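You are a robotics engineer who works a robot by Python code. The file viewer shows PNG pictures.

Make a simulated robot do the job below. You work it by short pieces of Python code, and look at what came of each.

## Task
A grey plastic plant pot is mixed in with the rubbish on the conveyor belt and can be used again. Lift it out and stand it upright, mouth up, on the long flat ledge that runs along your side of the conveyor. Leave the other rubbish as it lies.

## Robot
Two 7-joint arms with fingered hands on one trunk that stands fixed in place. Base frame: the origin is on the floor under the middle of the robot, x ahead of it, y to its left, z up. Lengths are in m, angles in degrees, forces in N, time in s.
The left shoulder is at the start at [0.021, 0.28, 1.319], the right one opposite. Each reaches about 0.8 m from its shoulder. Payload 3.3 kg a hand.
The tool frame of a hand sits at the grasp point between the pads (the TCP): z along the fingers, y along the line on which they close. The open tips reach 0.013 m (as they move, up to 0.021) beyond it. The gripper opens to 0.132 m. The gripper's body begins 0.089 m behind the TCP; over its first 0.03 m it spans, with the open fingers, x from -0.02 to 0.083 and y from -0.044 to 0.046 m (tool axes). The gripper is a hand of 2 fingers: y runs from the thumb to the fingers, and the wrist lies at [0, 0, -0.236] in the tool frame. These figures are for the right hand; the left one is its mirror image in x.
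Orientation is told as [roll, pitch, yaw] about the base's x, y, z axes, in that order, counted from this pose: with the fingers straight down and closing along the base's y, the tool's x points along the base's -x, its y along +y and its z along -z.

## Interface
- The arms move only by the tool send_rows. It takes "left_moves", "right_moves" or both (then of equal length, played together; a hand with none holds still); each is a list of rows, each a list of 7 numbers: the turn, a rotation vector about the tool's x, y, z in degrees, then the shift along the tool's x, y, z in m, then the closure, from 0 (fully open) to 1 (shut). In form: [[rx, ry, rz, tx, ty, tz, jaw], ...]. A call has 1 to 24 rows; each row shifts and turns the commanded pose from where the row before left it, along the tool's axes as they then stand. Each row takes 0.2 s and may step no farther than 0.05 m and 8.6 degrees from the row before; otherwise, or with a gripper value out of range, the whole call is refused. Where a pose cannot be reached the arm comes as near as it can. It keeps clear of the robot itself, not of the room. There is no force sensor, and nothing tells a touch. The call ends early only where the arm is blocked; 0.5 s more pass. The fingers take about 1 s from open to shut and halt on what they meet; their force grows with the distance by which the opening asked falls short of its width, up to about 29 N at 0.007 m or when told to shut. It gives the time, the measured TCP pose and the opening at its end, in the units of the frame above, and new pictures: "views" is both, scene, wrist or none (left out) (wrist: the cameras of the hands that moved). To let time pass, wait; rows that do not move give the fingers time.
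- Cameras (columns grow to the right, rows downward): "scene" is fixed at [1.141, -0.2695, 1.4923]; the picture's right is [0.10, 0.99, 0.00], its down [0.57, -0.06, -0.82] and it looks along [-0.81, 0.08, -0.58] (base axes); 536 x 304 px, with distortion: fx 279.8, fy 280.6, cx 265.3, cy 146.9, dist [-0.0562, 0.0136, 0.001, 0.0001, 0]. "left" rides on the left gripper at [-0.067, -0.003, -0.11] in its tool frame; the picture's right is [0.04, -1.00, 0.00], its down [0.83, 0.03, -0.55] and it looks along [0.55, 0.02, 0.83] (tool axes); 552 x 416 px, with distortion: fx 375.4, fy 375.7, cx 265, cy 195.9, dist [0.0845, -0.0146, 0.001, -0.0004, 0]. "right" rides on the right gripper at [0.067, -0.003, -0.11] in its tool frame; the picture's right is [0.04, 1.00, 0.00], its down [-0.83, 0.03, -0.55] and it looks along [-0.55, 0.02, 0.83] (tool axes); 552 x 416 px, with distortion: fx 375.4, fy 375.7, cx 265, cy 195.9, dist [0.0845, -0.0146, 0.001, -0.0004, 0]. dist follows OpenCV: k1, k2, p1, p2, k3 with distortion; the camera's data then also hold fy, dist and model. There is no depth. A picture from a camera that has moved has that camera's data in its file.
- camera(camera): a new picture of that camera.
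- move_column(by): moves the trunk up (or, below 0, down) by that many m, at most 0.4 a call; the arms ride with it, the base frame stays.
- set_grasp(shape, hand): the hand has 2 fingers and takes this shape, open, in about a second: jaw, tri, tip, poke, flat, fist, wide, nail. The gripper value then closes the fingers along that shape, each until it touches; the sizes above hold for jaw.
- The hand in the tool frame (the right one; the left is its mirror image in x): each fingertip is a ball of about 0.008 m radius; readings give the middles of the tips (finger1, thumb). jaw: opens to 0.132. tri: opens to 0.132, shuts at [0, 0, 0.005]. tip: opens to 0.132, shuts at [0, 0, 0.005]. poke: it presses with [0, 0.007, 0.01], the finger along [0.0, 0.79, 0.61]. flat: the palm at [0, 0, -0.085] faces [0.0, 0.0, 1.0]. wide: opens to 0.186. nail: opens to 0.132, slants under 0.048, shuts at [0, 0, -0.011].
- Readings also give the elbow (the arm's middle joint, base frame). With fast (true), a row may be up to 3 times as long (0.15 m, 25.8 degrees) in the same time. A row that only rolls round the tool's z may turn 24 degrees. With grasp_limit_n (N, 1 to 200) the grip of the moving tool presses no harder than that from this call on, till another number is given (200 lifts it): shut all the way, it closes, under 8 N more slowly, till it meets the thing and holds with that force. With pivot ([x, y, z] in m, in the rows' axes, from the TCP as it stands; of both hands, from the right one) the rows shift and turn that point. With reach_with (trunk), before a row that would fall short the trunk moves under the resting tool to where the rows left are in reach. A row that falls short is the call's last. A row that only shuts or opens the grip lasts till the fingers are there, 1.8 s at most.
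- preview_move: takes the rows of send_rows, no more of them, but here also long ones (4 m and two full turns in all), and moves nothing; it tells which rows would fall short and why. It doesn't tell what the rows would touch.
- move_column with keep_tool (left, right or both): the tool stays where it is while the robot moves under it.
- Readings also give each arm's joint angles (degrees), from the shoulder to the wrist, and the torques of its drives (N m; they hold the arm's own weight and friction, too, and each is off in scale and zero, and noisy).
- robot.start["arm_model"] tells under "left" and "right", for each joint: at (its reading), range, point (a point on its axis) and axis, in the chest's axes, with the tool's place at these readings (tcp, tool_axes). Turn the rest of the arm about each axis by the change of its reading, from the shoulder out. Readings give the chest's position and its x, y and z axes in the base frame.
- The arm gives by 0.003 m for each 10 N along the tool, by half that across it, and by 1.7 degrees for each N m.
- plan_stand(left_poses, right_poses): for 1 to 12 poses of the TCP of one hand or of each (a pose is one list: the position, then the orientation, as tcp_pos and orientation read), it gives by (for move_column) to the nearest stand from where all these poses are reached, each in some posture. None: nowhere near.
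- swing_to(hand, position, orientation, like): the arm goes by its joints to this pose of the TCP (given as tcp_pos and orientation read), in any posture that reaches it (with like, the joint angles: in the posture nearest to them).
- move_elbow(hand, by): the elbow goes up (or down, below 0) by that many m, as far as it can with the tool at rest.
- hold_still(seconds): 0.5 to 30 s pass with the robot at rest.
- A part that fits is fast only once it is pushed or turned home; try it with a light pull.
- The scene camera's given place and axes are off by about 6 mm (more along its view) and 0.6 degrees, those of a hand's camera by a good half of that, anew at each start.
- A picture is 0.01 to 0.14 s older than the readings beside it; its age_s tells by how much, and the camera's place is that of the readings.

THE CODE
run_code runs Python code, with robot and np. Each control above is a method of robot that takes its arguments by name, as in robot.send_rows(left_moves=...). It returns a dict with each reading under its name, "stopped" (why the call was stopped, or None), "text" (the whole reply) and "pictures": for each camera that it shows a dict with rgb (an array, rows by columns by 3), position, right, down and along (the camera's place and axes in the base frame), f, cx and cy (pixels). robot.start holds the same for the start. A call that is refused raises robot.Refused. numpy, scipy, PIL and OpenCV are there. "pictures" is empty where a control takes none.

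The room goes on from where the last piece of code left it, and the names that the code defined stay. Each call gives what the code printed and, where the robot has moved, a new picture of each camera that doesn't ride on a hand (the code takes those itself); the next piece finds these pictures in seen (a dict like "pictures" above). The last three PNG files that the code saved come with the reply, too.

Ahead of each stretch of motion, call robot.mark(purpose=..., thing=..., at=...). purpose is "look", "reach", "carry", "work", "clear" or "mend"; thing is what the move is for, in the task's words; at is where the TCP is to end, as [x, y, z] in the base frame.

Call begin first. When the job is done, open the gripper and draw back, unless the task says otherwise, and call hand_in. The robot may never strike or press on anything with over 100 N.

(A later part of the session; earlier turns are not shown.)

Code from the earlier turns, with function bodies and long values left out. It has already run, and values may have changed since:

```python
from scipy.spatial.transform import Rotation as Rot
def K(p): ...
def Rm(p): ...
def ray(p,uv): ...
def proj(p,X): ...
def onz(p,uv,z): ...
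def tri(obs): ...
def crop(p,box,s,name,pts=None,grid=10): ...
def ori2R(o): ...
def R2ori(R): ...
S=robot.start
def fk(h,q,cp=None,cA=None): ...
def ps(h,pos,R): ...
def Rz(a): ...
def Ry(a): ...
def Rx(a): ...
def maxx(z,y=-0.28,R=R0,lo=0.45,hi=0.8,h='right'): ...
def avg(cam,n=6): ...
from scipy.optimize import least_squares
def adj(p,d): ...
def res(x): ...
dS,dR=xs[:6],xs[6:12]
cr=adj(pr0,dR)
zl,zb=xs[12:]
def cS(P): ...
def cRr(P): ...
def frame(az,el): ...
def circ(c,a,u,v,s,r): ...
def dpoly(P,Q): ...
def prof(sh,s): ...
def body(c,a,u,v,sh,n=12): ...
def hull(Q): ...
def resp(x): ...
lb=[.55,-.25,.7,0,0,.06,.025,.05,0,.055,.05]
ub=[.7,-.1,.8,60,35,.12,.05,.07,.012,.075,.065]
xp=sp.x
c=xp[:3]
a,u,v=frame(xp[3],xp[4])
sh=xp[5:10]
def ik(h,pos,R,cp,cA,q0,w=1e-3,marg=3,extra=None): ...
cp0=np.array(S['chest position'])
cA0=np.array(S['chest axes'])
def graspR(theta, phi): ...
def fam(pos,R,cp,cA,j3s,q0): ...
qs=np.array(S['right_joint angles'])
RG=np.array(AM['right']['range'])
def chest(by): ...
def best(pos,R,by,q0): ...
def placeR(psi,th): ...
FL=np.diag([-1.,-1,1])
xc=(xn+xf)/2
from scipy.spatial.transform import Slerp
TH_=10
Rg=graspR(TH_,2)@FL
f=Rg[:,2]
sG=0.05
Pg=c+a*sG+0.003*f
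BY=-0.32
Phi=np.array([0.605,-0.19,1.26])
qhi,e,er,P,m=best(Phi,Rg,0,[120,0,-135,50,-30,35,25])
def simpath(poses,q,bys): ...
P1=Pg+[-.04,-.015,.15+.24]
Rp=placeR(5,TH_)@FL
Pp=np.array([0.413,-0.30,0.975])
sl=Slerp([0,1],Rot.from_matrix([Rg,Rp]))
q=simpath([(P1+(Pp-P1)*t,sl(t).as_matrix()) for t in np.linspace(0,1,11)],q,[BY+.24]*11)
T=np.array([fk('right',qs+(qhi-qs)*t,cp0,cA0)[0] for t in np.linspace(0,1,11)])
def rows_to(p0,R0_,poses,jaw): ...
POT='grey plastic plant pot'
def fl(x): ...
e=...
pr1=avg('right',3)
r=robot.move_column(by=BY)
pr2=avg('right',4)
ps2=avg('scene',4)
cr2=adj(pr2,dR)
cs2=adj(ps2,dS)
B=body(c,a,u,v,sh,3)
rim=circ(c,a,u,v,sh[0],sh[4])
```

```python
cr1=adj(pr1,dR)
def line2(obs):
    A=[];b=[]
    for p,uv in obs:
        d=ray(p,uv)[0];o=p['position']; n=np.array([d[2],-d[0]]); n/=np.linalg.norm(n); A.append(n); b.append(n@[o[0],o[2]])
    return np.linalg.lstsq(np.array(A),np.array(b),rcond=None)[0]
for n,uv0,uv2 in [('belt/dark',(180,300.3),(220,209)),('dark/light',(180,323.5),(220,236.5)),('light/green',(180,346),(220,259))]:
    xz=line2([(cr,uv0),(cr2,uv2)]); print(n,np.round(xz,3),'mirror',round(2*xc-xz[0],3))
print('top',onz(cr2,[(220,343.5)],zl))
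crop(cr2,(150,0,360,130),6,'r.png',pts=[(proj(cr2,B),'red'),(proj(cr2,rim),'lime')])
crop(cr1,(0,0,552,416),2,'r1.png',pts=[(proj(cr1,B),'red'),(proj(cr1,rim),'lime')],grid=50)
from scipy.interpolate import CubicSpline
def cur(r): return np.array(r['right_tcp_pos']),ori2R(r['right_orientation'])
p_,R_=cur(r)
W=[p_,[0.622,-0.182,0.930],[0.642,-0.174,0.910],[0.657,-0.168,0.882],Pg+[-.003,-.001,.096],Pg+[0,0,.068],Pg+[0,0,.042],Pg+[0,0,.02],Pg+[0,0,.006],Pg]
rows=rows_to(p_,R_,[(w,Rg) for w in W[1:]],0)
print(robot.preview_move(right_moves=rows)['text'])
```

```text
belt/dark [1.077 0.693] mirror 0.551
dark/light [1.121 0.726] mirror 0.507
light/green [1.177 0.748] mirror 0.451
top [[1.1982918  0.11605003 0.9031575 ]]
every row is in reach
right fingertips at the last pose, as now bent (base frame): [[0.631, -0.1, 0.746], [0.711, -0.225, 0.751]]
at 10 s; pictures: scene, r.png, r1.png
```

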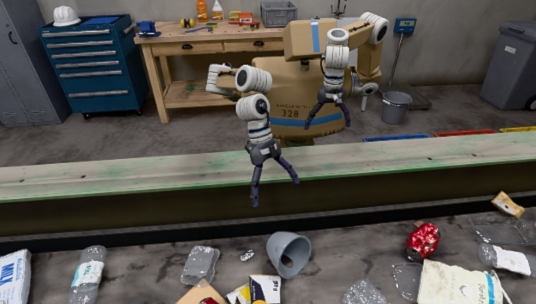

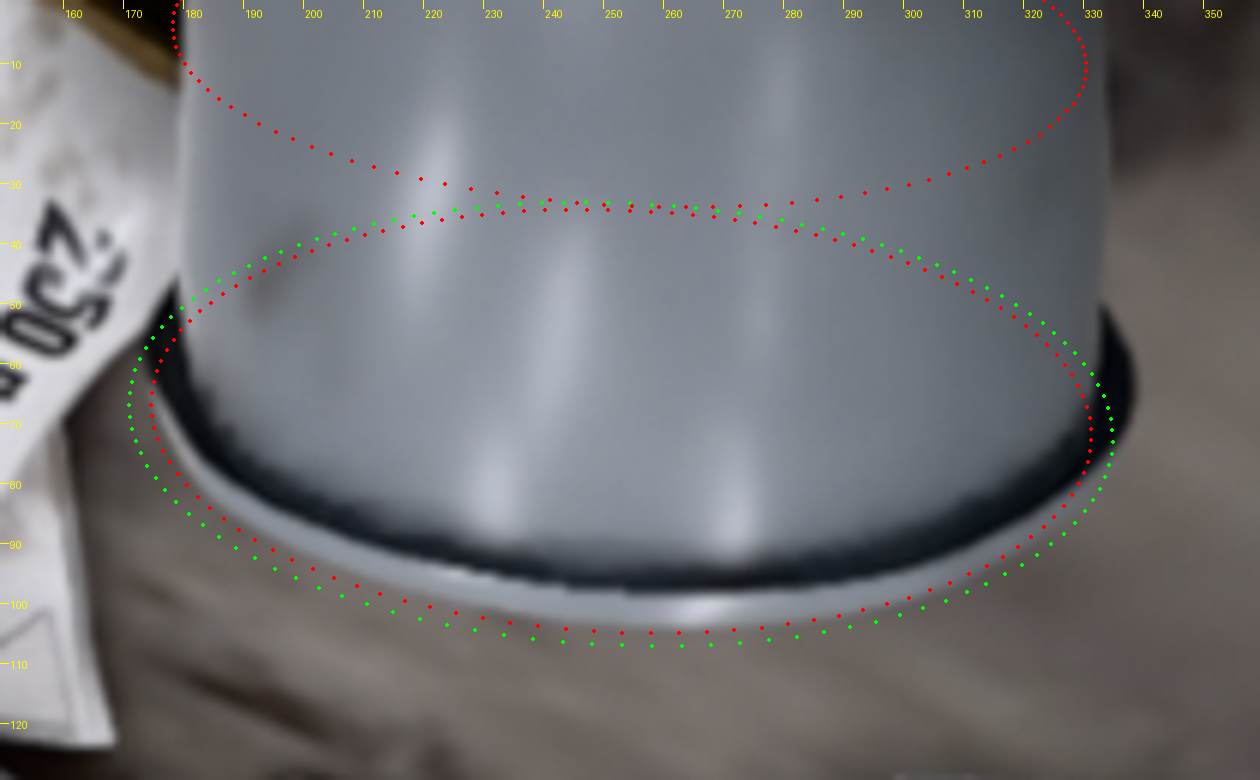

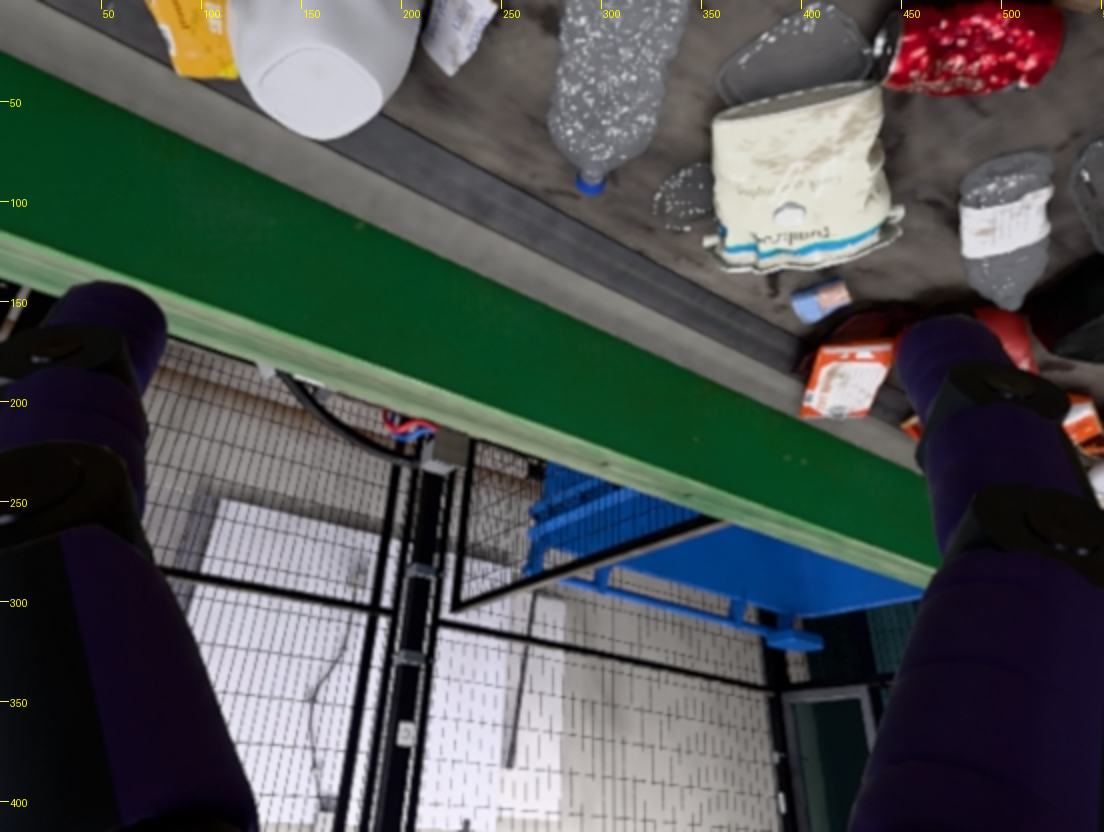

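```python
Pg=Pg+0.002*u-0.001*a
W=[p_,[0.622,-0.182,0.930],[0.641,-0.173,0.910],[0.656,-0.167,0.882],Pg+[-.003,-.001,.096],Pg+[0,0,.07]]
robot.mark(purpose='reach',thing=POT,at=fl(Pg))
r=robot.send_rows(right_moves=rows_to(p_,R_,[(w,Rg) for w in W[1:]],0),views='none'); print(r['text'])
pr3=avg('right',3); ps3=avg('scene',3); cr3=adj(pr3,dR); cs3=adj(ps3,dS)
crop(cr3,(0,0,552,416),2,'r.png',pts=[(proj(cr3,B),'red'),(proj(cr3,rim),'lime')],grid=50)
crop(cs3,(160,60,400,304),5,'s.png',grid=20)
```

```text
time: 12.6
left_tcp_pos: [0.3457, 0.0245, 0.9809]
left_orientation: [0.1, 0.1, 0.1]
left_grip_width: 0.1317
left_shape: jaw
left_fingertips: [[0.0, 0.0741, 0.0054], [0.0001, -0.0748, 0.0052]]
left_joint angles: [166.3, -10.6, -126.3, 82.4, -39.5, 73.3, -74.6]
left_joint torques: [7.37, 7.58, -0.41, -4.59, 0.04, -0.1, -0.17]
left_elbow: [0.1588, 0.2044, 1.2582]
right_tcp_pos: [0.6666, -0.1628, 0.8212]
right_orientation: [-2.1, -27.1, 33.8]
right_grip_width: 0.132
right_shape: jaw
right_fingertips: [[-0.0002, 0.0738, 0.0046], [-0.0001, -0.0738, 0.0055]]
right_joint angles: [112.4, -0.2, -118.4, 26.0, -60.4, 31.4, 5.5]
right_joint torques: [18.04, 0.96, 1.34, -2.24, 0.58, -0.23, 0.05]
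right_elbow: [0.3297, -0.2555, 1.0602]
right joints allow a turn about the tool's z of: [170.0, -210.0]
trunk travel left (down, up): [-0.28, 0.481]
chest position: [0.0295, 0.0, 0.9997]
chest axes: [[0.9922, 0.0001, -0.1245], [0.0, 1.0, 0.0007], [0.1245, -0.0007, 0.9922]]
at 13 s; pictures: scene, r.png, s.png
```

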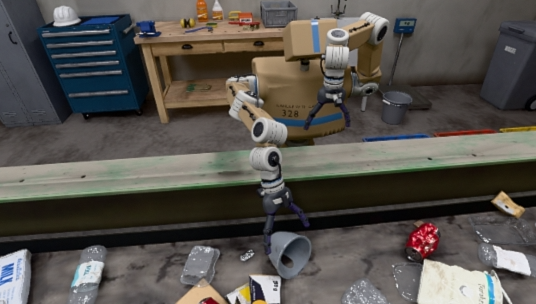

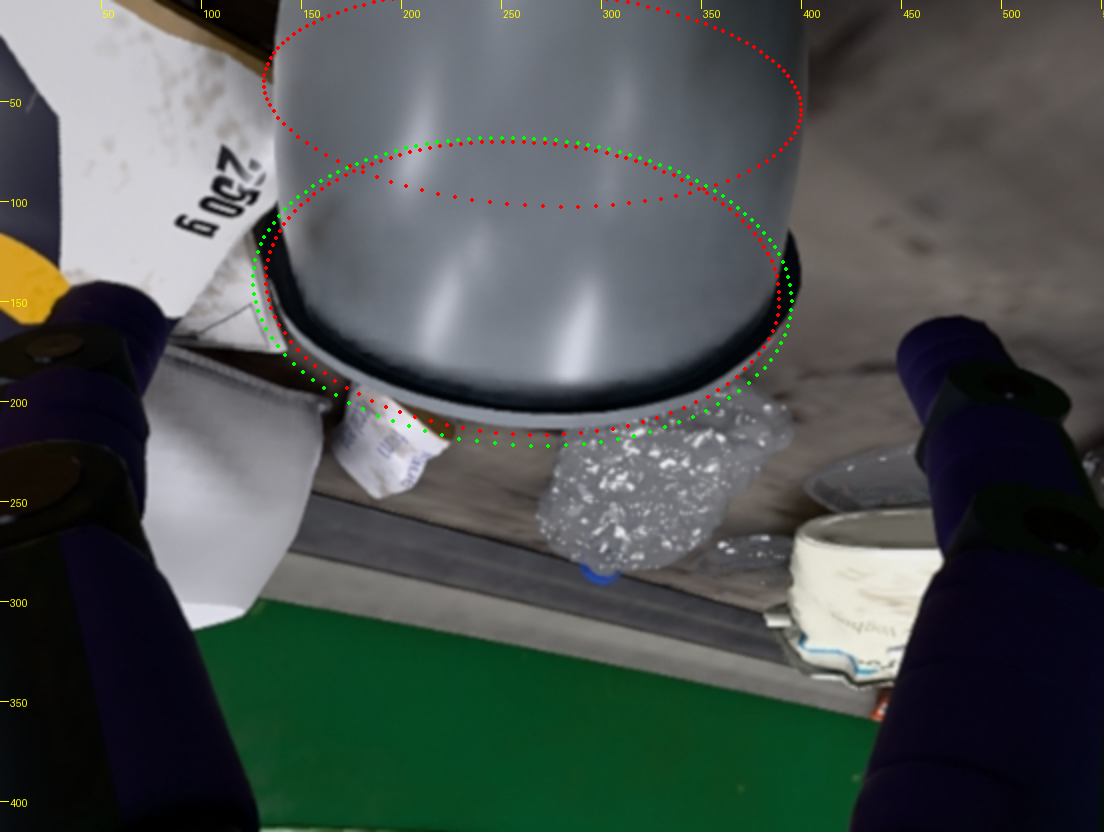

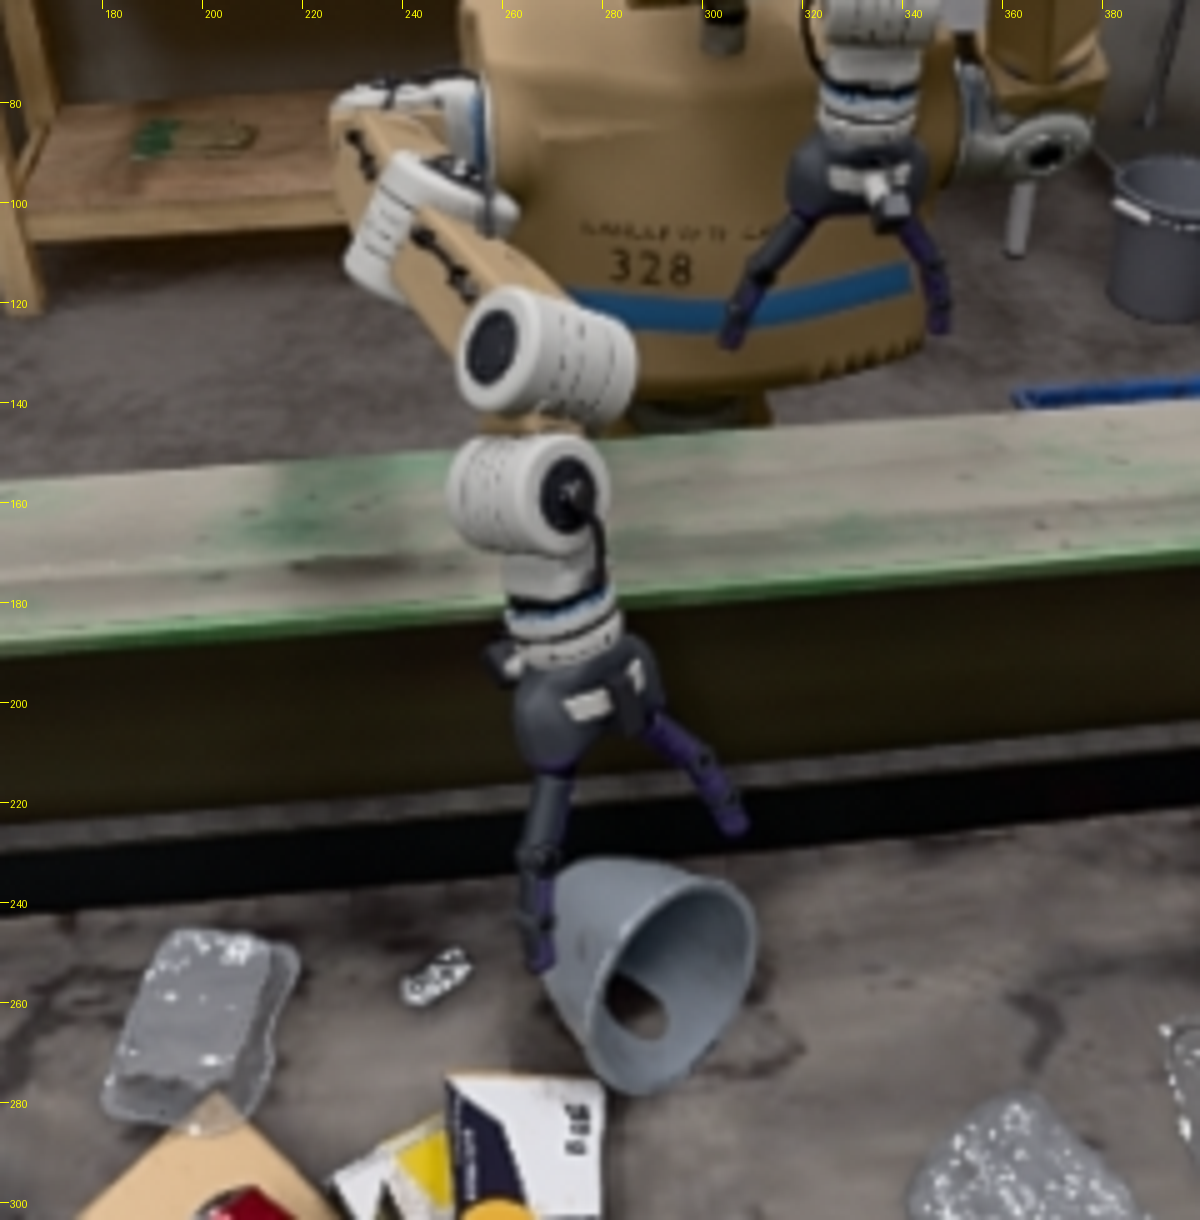

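```python
rim3=np.array([(256,240),(268,290),(300,335),(360,378),(430,408),(500,424),(570,429),(640,420),(700,396),(755,355),(790,310),(801,270),(792,232)])/2-.5
sil3=np.array([(277,0),(273,80),(275,150),(809,0),(808,80),(799,160)])/2-.5
rim2=np.array([(146,340),(155,420),(200,485),(280,545),(400,592),(550,618),(700,624),(850,610),(980,562),(1080,485),(1130,410),(1136,380),(1120,335)])/6-.5+[150,0]
sil2=np.array([(187,0),(178,130),(1106,0),(1110,150)])/6-.5+[150,0]
def resp2(x):
    c=x[:3]; a,u,v=frame(x[3],x[4]); sh=x[5:10]; h,r0,r1,b,Rr=sh
    rim=np.vstack([circ(c,a,u,v,h,Rr),circ(c,a,u,v,h-.004,Rr)]); B=body(c,a,u,v,sh)
    return np.r_[resp(x)*0.7,dpoly(rim3,hull(proj(cr3,rim)))*.5,dpoly(sil3,hull(proj(cr3,B)))*.5,dpoly(rim2,hull(proj(cr2,rim)))*.6,dpoly(sil2,hull(proj(cr2,B)))*.6]
sp2=least_squares(resp2,xp,bounds=(lb,ub),x_scale=[.01]*3+[5,5]+[.01]*6,diff_step=1e-4)
x2=sp2.x; print(np.round(x2,4),np.round(sp2.fun,1))
c2=x2[:3]; a2,u2,v2=frame(x2[3],x2[4]); sh2=x2[5:10]
print('grasp centre',c2+a2*.049,'planned',Pg-0.003*f,'in tool',Rg.T@(c2+a2*.049-Pg),Rg.T@a2)
B2=body(c2,a2,u2,v2,sh2,3); rim_2=circ(c2,a2,u2,v2,sh2[0],sh2[4])
crop(cr3,(0,0,552,416),2,'r.png',pts=[(proj(cr3,B2),'red'),(proj(cr3,rim_2),'lime')],grid=50)
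```

```text
[ 6.25900e-01 -1.90100e-01  7.39600e-01  3.31376e+01  1.43818e+01
  8.76000e-02  3.82000e-02  6.05000e-02  5.40000e-03  6.58000e-02
  6.33000e-02] [1.  0.8 0.3 0.1 0.2 0.2 0.6 0.7 0.3 0.4 0.1 0.3 0.4 0.7 0.7 0.4 0.1 0.2
 0.1 0.1 0.4 0.6 0.8 0.9 1.1 1.  0.1 0.3 0.2 0.2 0.2 0.  0.3 1.  0.9 0.8
 0.5 0.7 0.4 0.1 0.1 0.5 0.6 0.3 0.1 0.6 1.2 0.9 0.9 0.8 0.1 1.  0.2 0.8
 1.3 0.8 0.1 0.7 0.8 0.  1.  0.  0.2 0.4 0.2 0.2 0.5 0.2 0.1 0.4 0.6 0.
 0.1 0.4 0.2 0.2 0.3 0.1 0.4 0.9 0.6 0.7 0.2 0.2 0.2 1.  0.7]
grasp centre [ 0.66567072 -0.16414172  0.75172771] planned [ 0.66505153 -0.16358843  0.75610116] in tool [ 0.0018114  -0.00065284  0.00101363] [-0.9750153   0.00360076  0.22210851]
at 13 s; pictures: r.png
```

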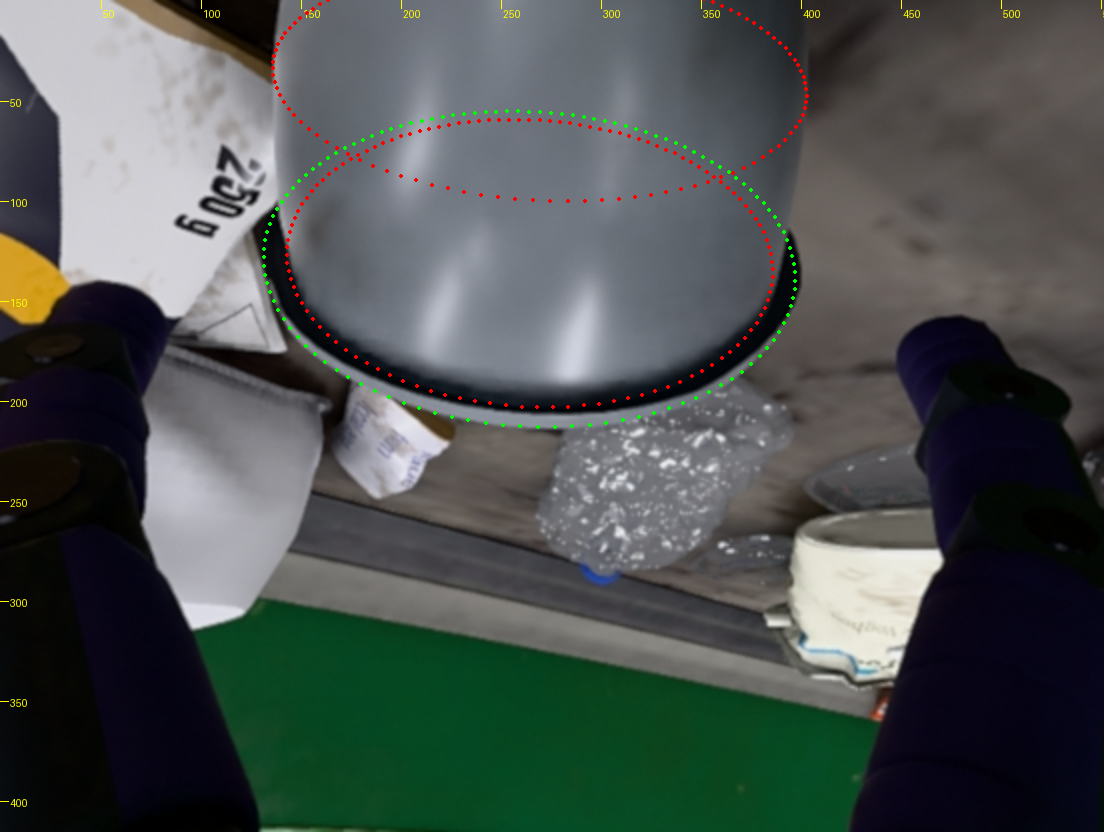

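```python
p_,R_=cur(r)
Pg2=c2+a2*0.05+0.002*f; print(Pg2,Pg2-p_)
W=[p_+(Pg2-p_)*t for t in [0.3,0.6,0.83,0.96,1.0]]
rows=rows_to(p_,Rg,[(w,Rg) for w in W],0)
pv=robot.preview_move(right_moves=rows)['text']; print(pv)
if pv.startswith('every row'):
    robot.mark(purpose='reach',thing=POT,at=fl(Pg2))
    r=robot.send_rows(right_moves=rows,views='none'); print(r['right_tcp_pos'],r['right_orientation'],r['right_elbow'],r['stopped'])
    pr4=avg('right',2)
    if r['stopped'] is None and np.linalg.norm(np.array(r['right_tcp_pos'])-Pg2)<0.005:
        r=robot.send_rows(right_moves=[[0,0,0,0,0,0,1.0]],grasp_limit_n=12,views='none'); print(r['text'])
pr5=avg('right',3); ps5=avg('scene',3); cr5=adj(pr5,dR); cs5=adj(ps5,dS)
crop(cr5,(0,0,552,416),2,'r.png',pts=[(proj(cr5,B2),'red'),(proj(cr5,rim_2),'lime')],grid=50)
crop(cs5,(200,120,360,304),6,'s.png',grid=20,pts=[(proj(cs5,rim_2),'lime')])
```

```text
[ 0.66728601 -0.16317142  0.75019873] [ 0.00068601 -0.00037142 -0.07100127]
every row is in reach
right fingertips at the last pose, as now bent (base frame): [[0.63, -0.1, 0.745], [0.71, -0.224, 0.75]]
[0.6667, -0.1639, 0.7503] [-2.0, -27.0, 33.7] [0.3362, -0.2743, 1.0277] None
time: 15.8
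left_tcp_pos: [0.3458, 0.0245, 0.9808]
left_orientation: [0.1, 0.1, 0.1]
left_grip_width: 0.1317
left_shape: jaw
left_fingertips: [[0.0, 0.0741, 0.0054], [0.0001, -0.0748, 0.0052]]
left_joint angles: [166.3, -10.6, -126.3, 82.4, -39.5, 73.2, -74.6]
left_joint torques: [7.51, 7.26, -0.52, -4.84, 0.03, -0.08, -0.18]
left_elbow: [0.1588, 0.2044, 1.2582]
right_tcp_pos: [0.6668, -0.1637, 0.7498]
right_orientation: [-2.1, -27.0, 33.7]
right_grip_width: 0.1029
right_shape: jaw
right_fingertips: [[-0.0002, 0.0572, 0.0067], [0.0002, -0.0586, 0.0051]]
right_joint angles: [104.2, 3.7, -111.3, 31.3, -56.2, 19.9, 4.4]
right_joint torques: [17.96, 0.22, 2.09, -2.05, 0.79, -0.16, 0.09]
right_elbow: [0.3362, -0.2743, 1.0277]
right joints allow a turn about the tool's z of: [180.0, -210.0]
trunk travel left (down, up): [-0.28, 0.481]
chest position: [0.0296, 0.0, 0.9996]
chest axes: [[0.9922, 0.0001, -0.1246], [0.0, 1.0, 0.0007], [0.1246, -0.0007, 0.9922]]
at 16 s; pictures: scene, r.png, s.png
```

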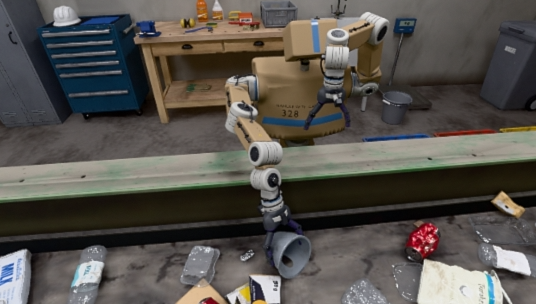

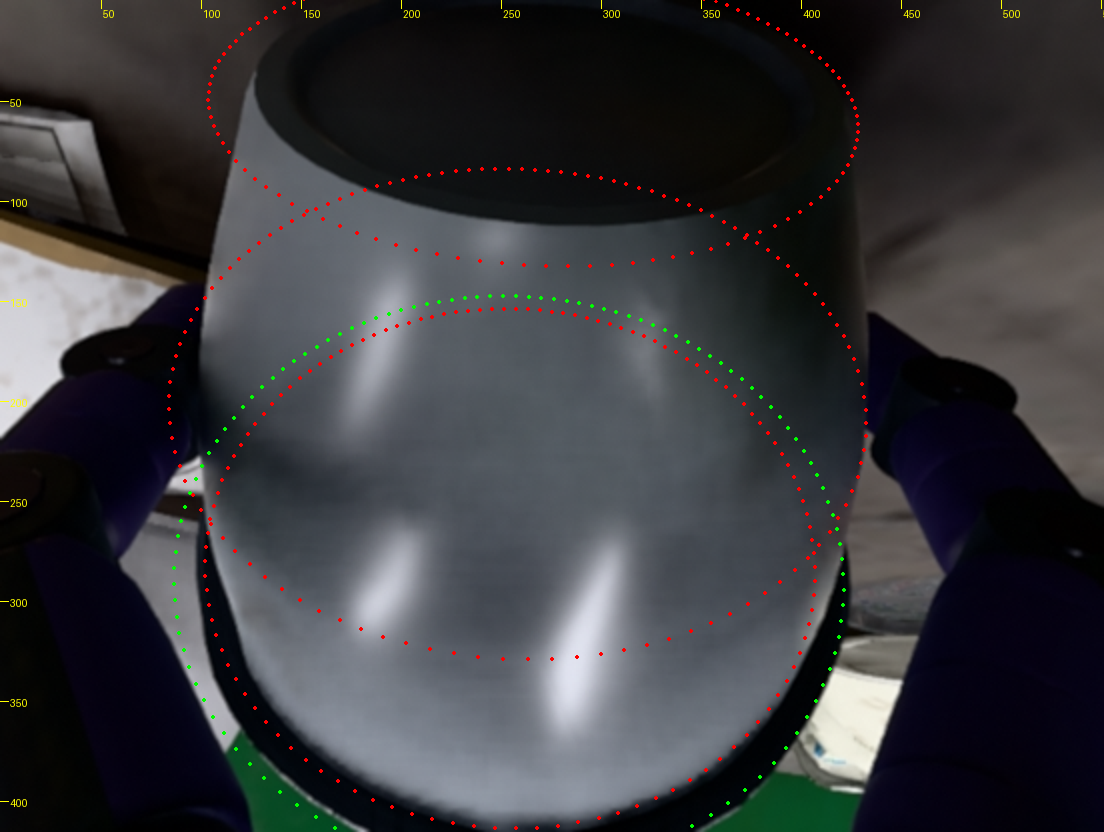

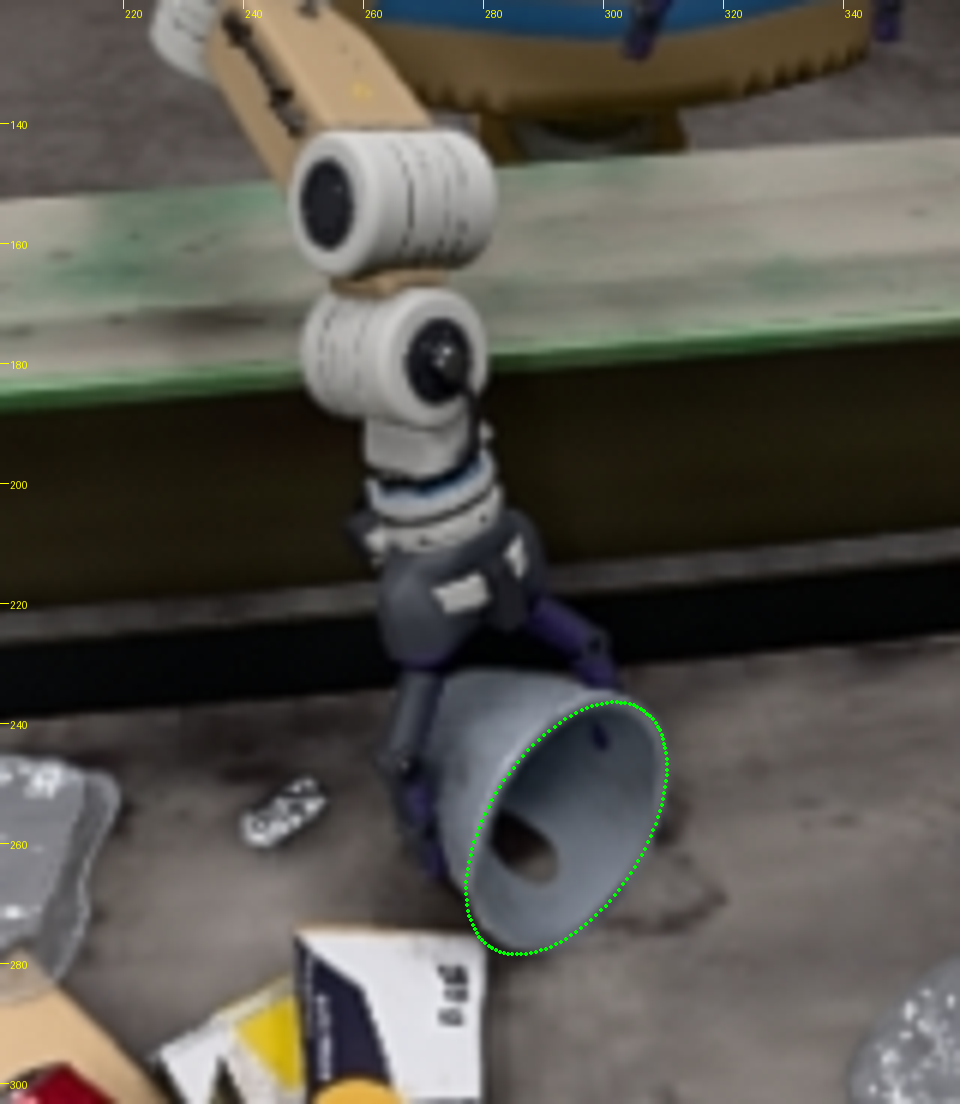

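```python
p_,R_=cur(r)
W=[p_+d for d in np.array([[0,0,.008],[0,0,.028],[0,0,.058],[-.002,-.001,.092],[-.013,-.005,.123],[-.029,-.011,.146],[-.04,-.015,.156]])]
rows=rows_to(p_,R_,[(w,R_) for w in W],1.0)
pv=robot.preview_move(right_moves=rows)['text']; print(pv)
if pv.startswith('every row'):
    robot.mark(purpose='carry',thing=POT,at=[0.413,-0.30,0.953])
    r=robot.send_rows(right_moves=rows,grasp_limit_n=12,views='none'); print(r['text'])
pr6=avg('right',4); ps6=avg('scene',4); cr6=adj(pr6,dR); cs6=adj(ps6,dS); r6=r
crop(cr6,(0,0,552,416),2,'r.png',grid=50)
crop(cs6,(200,120,360,304),6,'s.png',grid=20)
```

```text
every row is in reach
right fingertips at the last pose, as now bent (base frame): [[0.599, -0.129, 0.901], [0.661, -0.227, 0.905]]
time: 18.2
left_tcp_pos: [0.3458, 0.0244, 0.9808]
left_orientation: [0.1, 0.1, 0.1]
left_grip_width: 0.1317
left_shape: jaw
left_fingertips: [[0.0, 0.0741, 0.0054], [0.0001, -0.0748, 0.0052]]
left_joint angles: [166.5, -10.7, -126.5, 82.1, -39.5, 73.6, -74.7]
left_joint torques: [7.44, 7.49, -0.49, -4.94, 0.06, -0.09, -0.16]
left_elbow: [0.1576, 0.2045, 1.2556]
right_tcp_pos: [0.6283, -0.1806, 0.9059]
right_orientation: [-2.0, -27.1, 33.7]
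right_grip_width: 0.1003
right_shape: jaw
right_fingertips: [[-0.0005, 0.0562, 0.0057], [0.0002, -0.0586, 0.0051]]
right_joint angles: [124.0, 10.1, -106.9, 43.7, -72.5, 24.2, 6.5]
right_joint torques: [16.59, 0.12, 2.65, -1.94, 0.78, -0.21, 0.04]
right_elbow: [0.3076, -0.303, 1.122]
right joints allow a turn about the tool's z of: [180.0, -210.0]
trunk travel left (down, up): [-0.28, 0.481]
chest position: [0.0293, -0.0017, 0.9984]
chest axes: [[0.9921, 0.0001, -0.1255], [0.0, 1.0, 0.0008], [0.1255, -0.0008, 0.9921]]
at 18 s; pictures: scene, r.png, s.png
```

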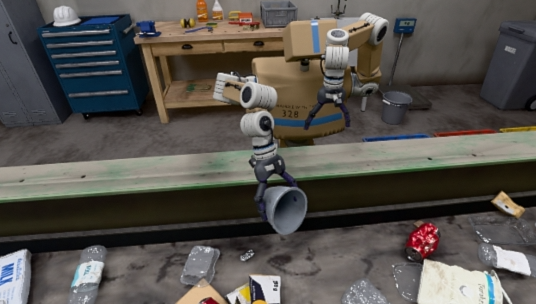

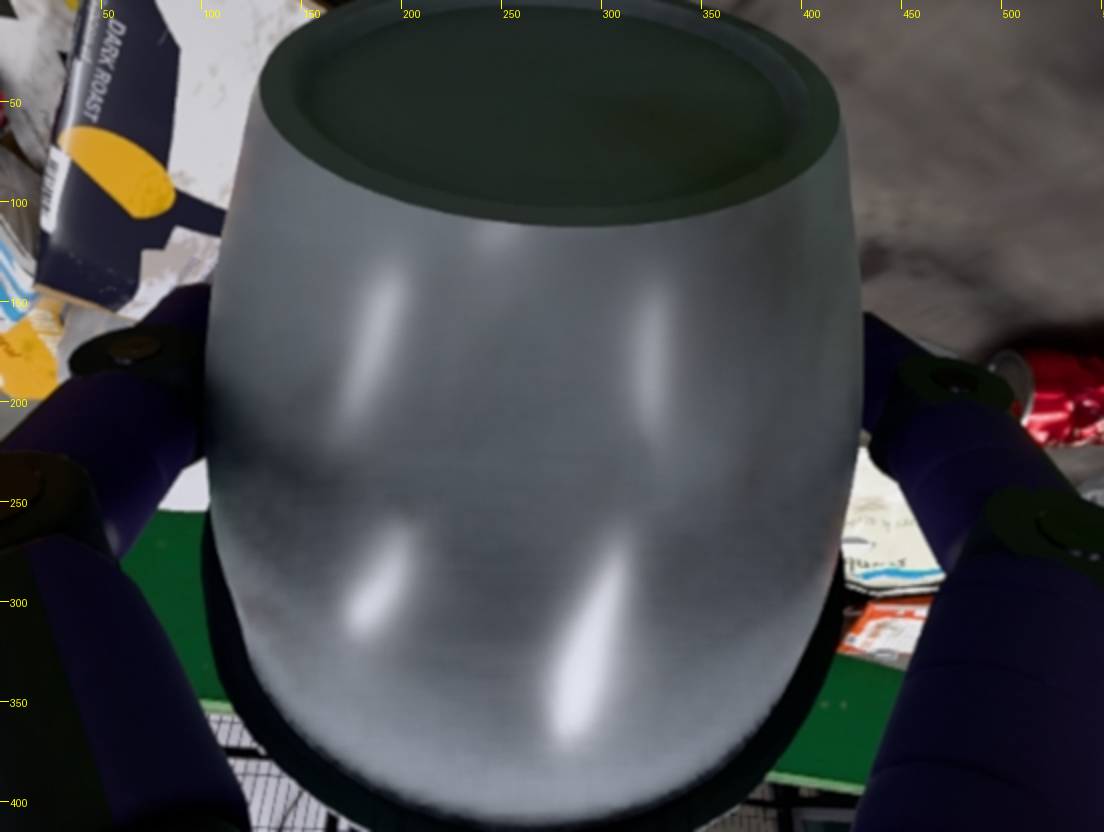

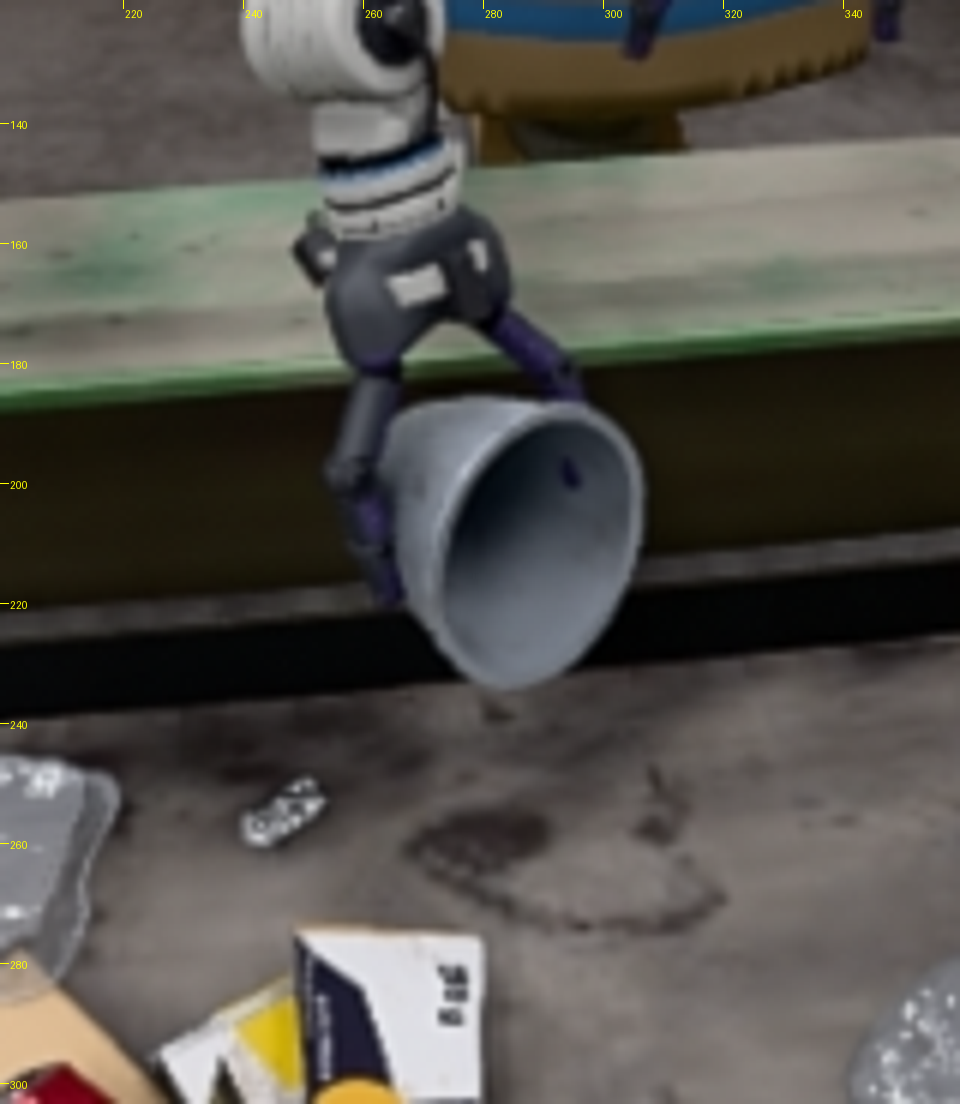

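```python
bot6=np.array([(350,0),(300,24),(268,56),(259,85),(270,120),(310,160),(380,194),(470,217),(580,227),(680,221),(760,198),(815,162),(839,115),(828,72),(790,36)])/2-.5
sil6=np.array([(245,135),(228,205),(213,275),(206,360),(208,470),(848,160),(857,250),(864,350),(858,450)])/2-.5
rim6=np.array([(201,570),(205,650),(225,715),(265,772),(320,815),(843,560),(840,630),(815,700),(770,770),(710,820)])/2-.5
rimS6=np.array([(565,402),(610,420),(638,470),(644,510),(635,570),(605,635),(560,677),(510,690),(465,675),(438,630)])/6-.5+[200,120]
rimSi6=np.array([(560,420),(500,452),(460,510),(443,580)])/6-.5+[200,120]
def resp3(x):
    c=x[11:14]; a,u,v=frame(x[14],x[15]); sh=x[5:10]; h,r0,r1,b,Rr=sh
    rim=np.vstack([circ(c,a,u,v,h,Rr),circ(c,a,u,v,h-.004,Rr)]); B=body(c,a,u,v,sh)
    return np.r_[resp2(x[:11]),dpoly(bot6,proj(cr6,circ(c,a,u,v,0,r0)))*.5,dpoly(sil6,hull(proj(cr6,B)))*.3,dpoly(rim6,hull(proj(cr6,rim)))*.4,dpoly(rimS6,hull(proj(cs6,rim)))*.7,dpoly(rimSi6,proj(cs6,circ(c,a,u,v,h,x[10])))*.7]
p6,R6=cur(r6)
x0=np.r_[x2,c2+(p6-Pg2)+0.004*f,33,16]
sp3=least_squares(resp3,x0,x_scale=[.01]*3+[5,5]+[.01]*9+[5,5],diff_step=1e-4)
x3=sp3.x; print(np.round(x3,4),np.round(sp3.fun[-48:],1))
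c3=x3[11:14]; a3,u3,v3=frame(x3[14],x3[15]); sh3=x3[5:10]
cT=R6.T@(c3-p6); aT=R6.T@a3; print('base in tool',cT,'axis',aT,'angle',np.degrees(np.arcsin(aT[2])))
s0=-cT[0]/aT[0]; print('axis crosses finger plane at s',s0,cT+aT*s0)
B3=body(c3,a3,u3,v3,sh3,3); rim_3=circ(c3,a3,u3,v3,sh3[0],sh3[4])
crop(cr6,(0,0,552,416),2,'r.png',pts=[(proj(cr6,B3),'red'),(proj(cr6,rim_3),'lime')],grid=50)
crop(cs6,(200,120,360,304),6,'s.png',grid=20,pts=[(proj(cs6,rim_3),'lime'),(proj(cs6,p6+np.array(r6['right_fingertips'])@R6.T),'red')])
```

```text
[ 6.22000e-01 -1.92600e-01  7.40400e-01  3.31525e+01  1.32463e+01
  9.14000e-02  3.59000e-02  6.10000e-02  5.20000e-03  6.53000e-02
  6.31000e-02  5.85300e-01 -2.04700e-01  8.90000e-01  3.32818e+01
  1.63385e+01] [0.6 0.2 0.4 0.5 0.4 0.1 0.2 0.1 0.2 0.5 0.1 0.9 0.9 0.9 1.8 0.5 0.5 0.2
 0.7 1.3 0.2 0.4 0.  0.2 2.4 0.8 1.2 1.8 1.5 1.1 1.3 1.2 0.1 0.4 1.1 0.2
 0.9 0.8 0.5 0.1 0.1 0.5 0.8 1.1 0.1 0.3 0.1 0.8]
base in tool [ 0.05101056  0.0035447  -0.00838766] axis [-9.82390097e-01 -4.83685693e-04  1.86840742e-01] angle 10.768470613764901
axis crosses finger plane at s 0.05192495558867876 [0.         0.00351959 0.00131404]
at 18 s; pictures: r.png, s.png
```

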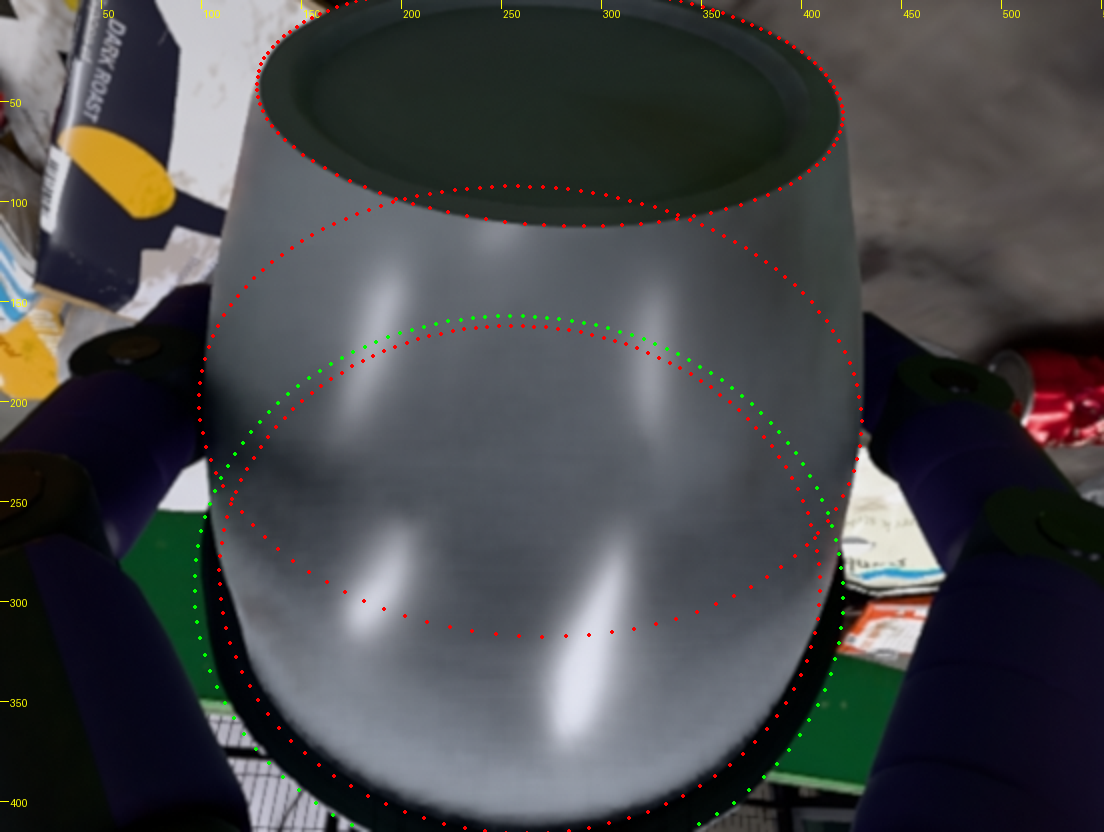

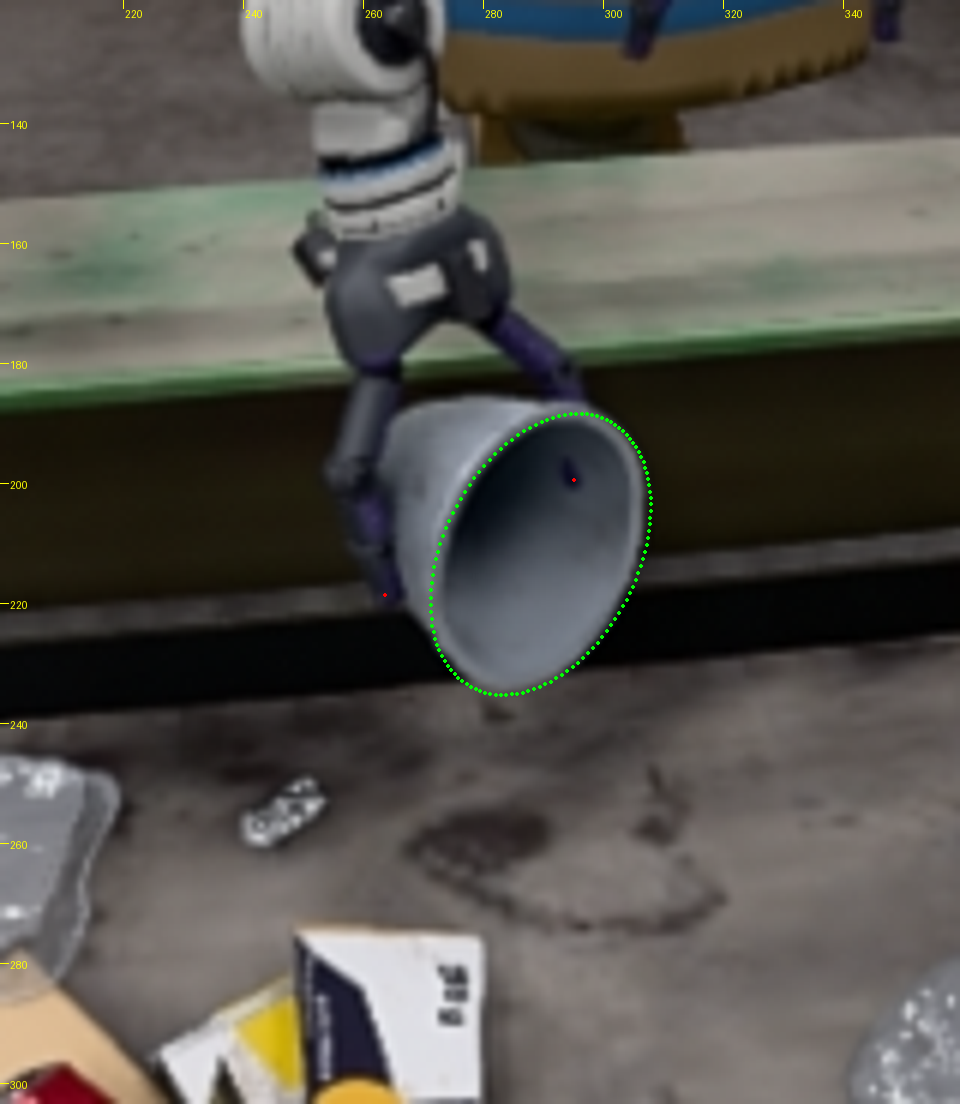

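```python
robot.mark(purpose='carry',thing=POT,at=[0.413,-0.30,0.955])
r=robot.move_column(by=0.23); print(r['text'])
pr7=avg('right',3); ps7=avg('scene',3); cr7=adj(pr7,dR); cs7=adj(ps7,dS); r7=r
p7,R7=cur(r)
def potpts(p,R,n=3):
    cc=p+R@cT; aa=R@aT; uu=np.cross(aa,R[:,1]); uu/=np.linalg.norm(uu); vv=np.cross(aa,uu)
    return body(cc,aa,uu,vv,sh3,n),circ(cc,aa,uu,vv,sh3[0],sh3[4])
Bq,rq=potpts(p7,R7)
crop(cr7,(0,0,552,416),2,'r.png',pts=[(proj(cr7,Bq),'red'),(proj(cr7,rq),'lime')],grid=50)
def carry(p0,R0_,Pp,Rp,n=16):
    sl=Slerp([0,1],Rot.from_matrix([R0_,Rp])); out=[]
    ts=np.linspace(0,1,n+1)[1:]; ts=0.5*ts+0.5*(3*ts**2-2*ts**3)
    for t in ts:
        p=p0+(Pp-p0)*np.array([t,t,t**1.8]); out.append((p,sl(t).as_matrix()))
    return out
Rp=placeR(8,11.5)@FL; Pp=np.array([0.413,-0.30,0.982])
poses=carry(p7,R7,Pp,Rp)
rows=rows_to(p7,R7,poses,1.0); print(np.round(np.linalg.norm(np.array(rows)[:,:3],axis=1),1))
print(robot.preview_move(right_moves=rows)['text'])
for p,R in poses:
    Bq,rq=potpts(p,R); cam=p+R@np.array([0.083,0,-0.10])
    print(np.round(p,3),'pot low',round(min(Bq[:,2].min(),rq[:,2].min()),3),'cam',np.round(cam,3),'wrist',np.round(p-.236*R[:,2],3))
```

```text
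time: 21.6
left_tcp_pos: [0.3458, 0.0237, 1.2095]
left_orientation: [0.2, 0.2, 0.0]
left_grip_width: 0.1317
left_shape: jaw
left_fingertips: [[0.0, 0.0741, 0.0054], [0.0001, -0.0748, 0.0052]]
left_joint angles: [159.9, -13.1, -133.9, 79.0, -27.8, 75.6, -70.0]
left_joint torques: [8.4, 7.74, -0.56, -5.09, -0.02, -0.02, -0.2]
left_elbow: [0.1428, 0.1933, 1.4806]
right_tcp_pos: [0.6281, -0.1788, 1.1379]
right_orientation: [-2.1, -27.2, 33.8]
right_grip_width: 0.1002
right_shape: jaw
right_fingertips: [[-0.0005, 0.0562, 0.0057], [0.0002, -0.0586, 0.0051]]
right_joint angles: [117.9, 1.4, -124.7, 30.2, -63.8, 41.3, 7.9]
right_joint torques: [17.58, 0.67, 1.27, -3.14, 0.6, -0.18, 0.08]
right_elbow: [0.2911, -0.2628, 1.3457]
trunk travel left (down, up): [-0.51, 0.251]
chest position: [0.0089, -0.0008, 1.2291]
chest axes: [[0.9998, 0.0, -0.0216], [0.0, 1.0, 0.0007], [0.0216, -0.0007, 0.9998]]
[2.9 3.6 4.3 4.9 5.3 5.7 5.9 6.  6.  5.9 5.7 5.3 4.9 4.3 3.6 2.9]
every row is in reach
right fingertips at the last pose, as now bent (base frame): [[0.41, -0.243, 0.983], [0.425, -0.357, 0.983]]
[ 0.62  -0.183  1.137] pot low 1.083 cam [ 0.516 -0.246  1.183] wrist [ 0.516 -0.238  1.342]
[ 0.61  -0.189  1.136] pot low 1.082 cam [ 0.502 -0.251  1.174] wrist [ 0.493 -0.247  1.333]
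[ 0.598 -0.196  1.133] pot low 1.077 cam [ 0.487 -0.257  1.162] wrist [ 0.467 -0.256  1.32 ]
[ 0.584 -0.203  1.129] pot low 1.07 cam [ 0.47  -0.263  1.147] wrist [ 0.438 -0.267  1.303]
[ 0.57  -0.212  1.123] pot low 1.062 cam [ 0.453 -0.269  1.129] wrist [ 0.408 -0.277  1.282]
[ 0.554 -0.221  1.115] pot low 1.052 cam [ 0.436 -0.274  1.109] wrist [ 0.377 -0.287  1.257]
[ 0.537 -0.23   1.105] pot low 1.041 cam [ 0.419 -0.28   1.086] wrist [ 0.347 -0.296  1.227]
[ 0.521 -0.239  1.093] pot low 1.029 cam [ 0.403 -0.285  1.061] wrist [ 0.317 -0.304  1.194]
[ 0.504 -0.249  1.08 ] pot low 1.016 cam [ 0.389 -0.29   1.036] wrist [ 0.29  -0.311  1.159]
[ 0.487 -0.258  1.065] pot low 1.002 cam [ 0.376 -0.295  1.009] wrist [ 0.266 -0.317  1.122]
[ 0.472 -0.267  1.05 ] pot low 0.989 cam [ 0.365 -0.299  0.983] wrist [ 0.245 -0.322  1.085]
[ 0.457 -0.275  1.034] pot low 0.975 cam [ 0.355 -0.302  0.957] wrist [ 0.227 -0.326  1.048]
[ 0.443 -0.283  1.019] pot low 0.962 cam [ 0.347 -0.305  0.934] wrist [ 0.212 -0.328  1.014]
[ 0.431 -0.29   1.005] pot low 0.95 cam [ 0.341 -0.308  0.913] wrist [ 0.2   -0.33   0.983]
[ 0.421 -0.296  0.992] pot low 0.939 cam [ 0.336 -0.31   0.895] wrist [ 0.19  -0.331  0.956]
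[ 0.413 -0.3    0.982] pot low 0.93 cam [ 0.332 -0.311  0.881] wrist [ 0.184 -0.332  0.935]
at 22 s; pictures: scene, r.png
```

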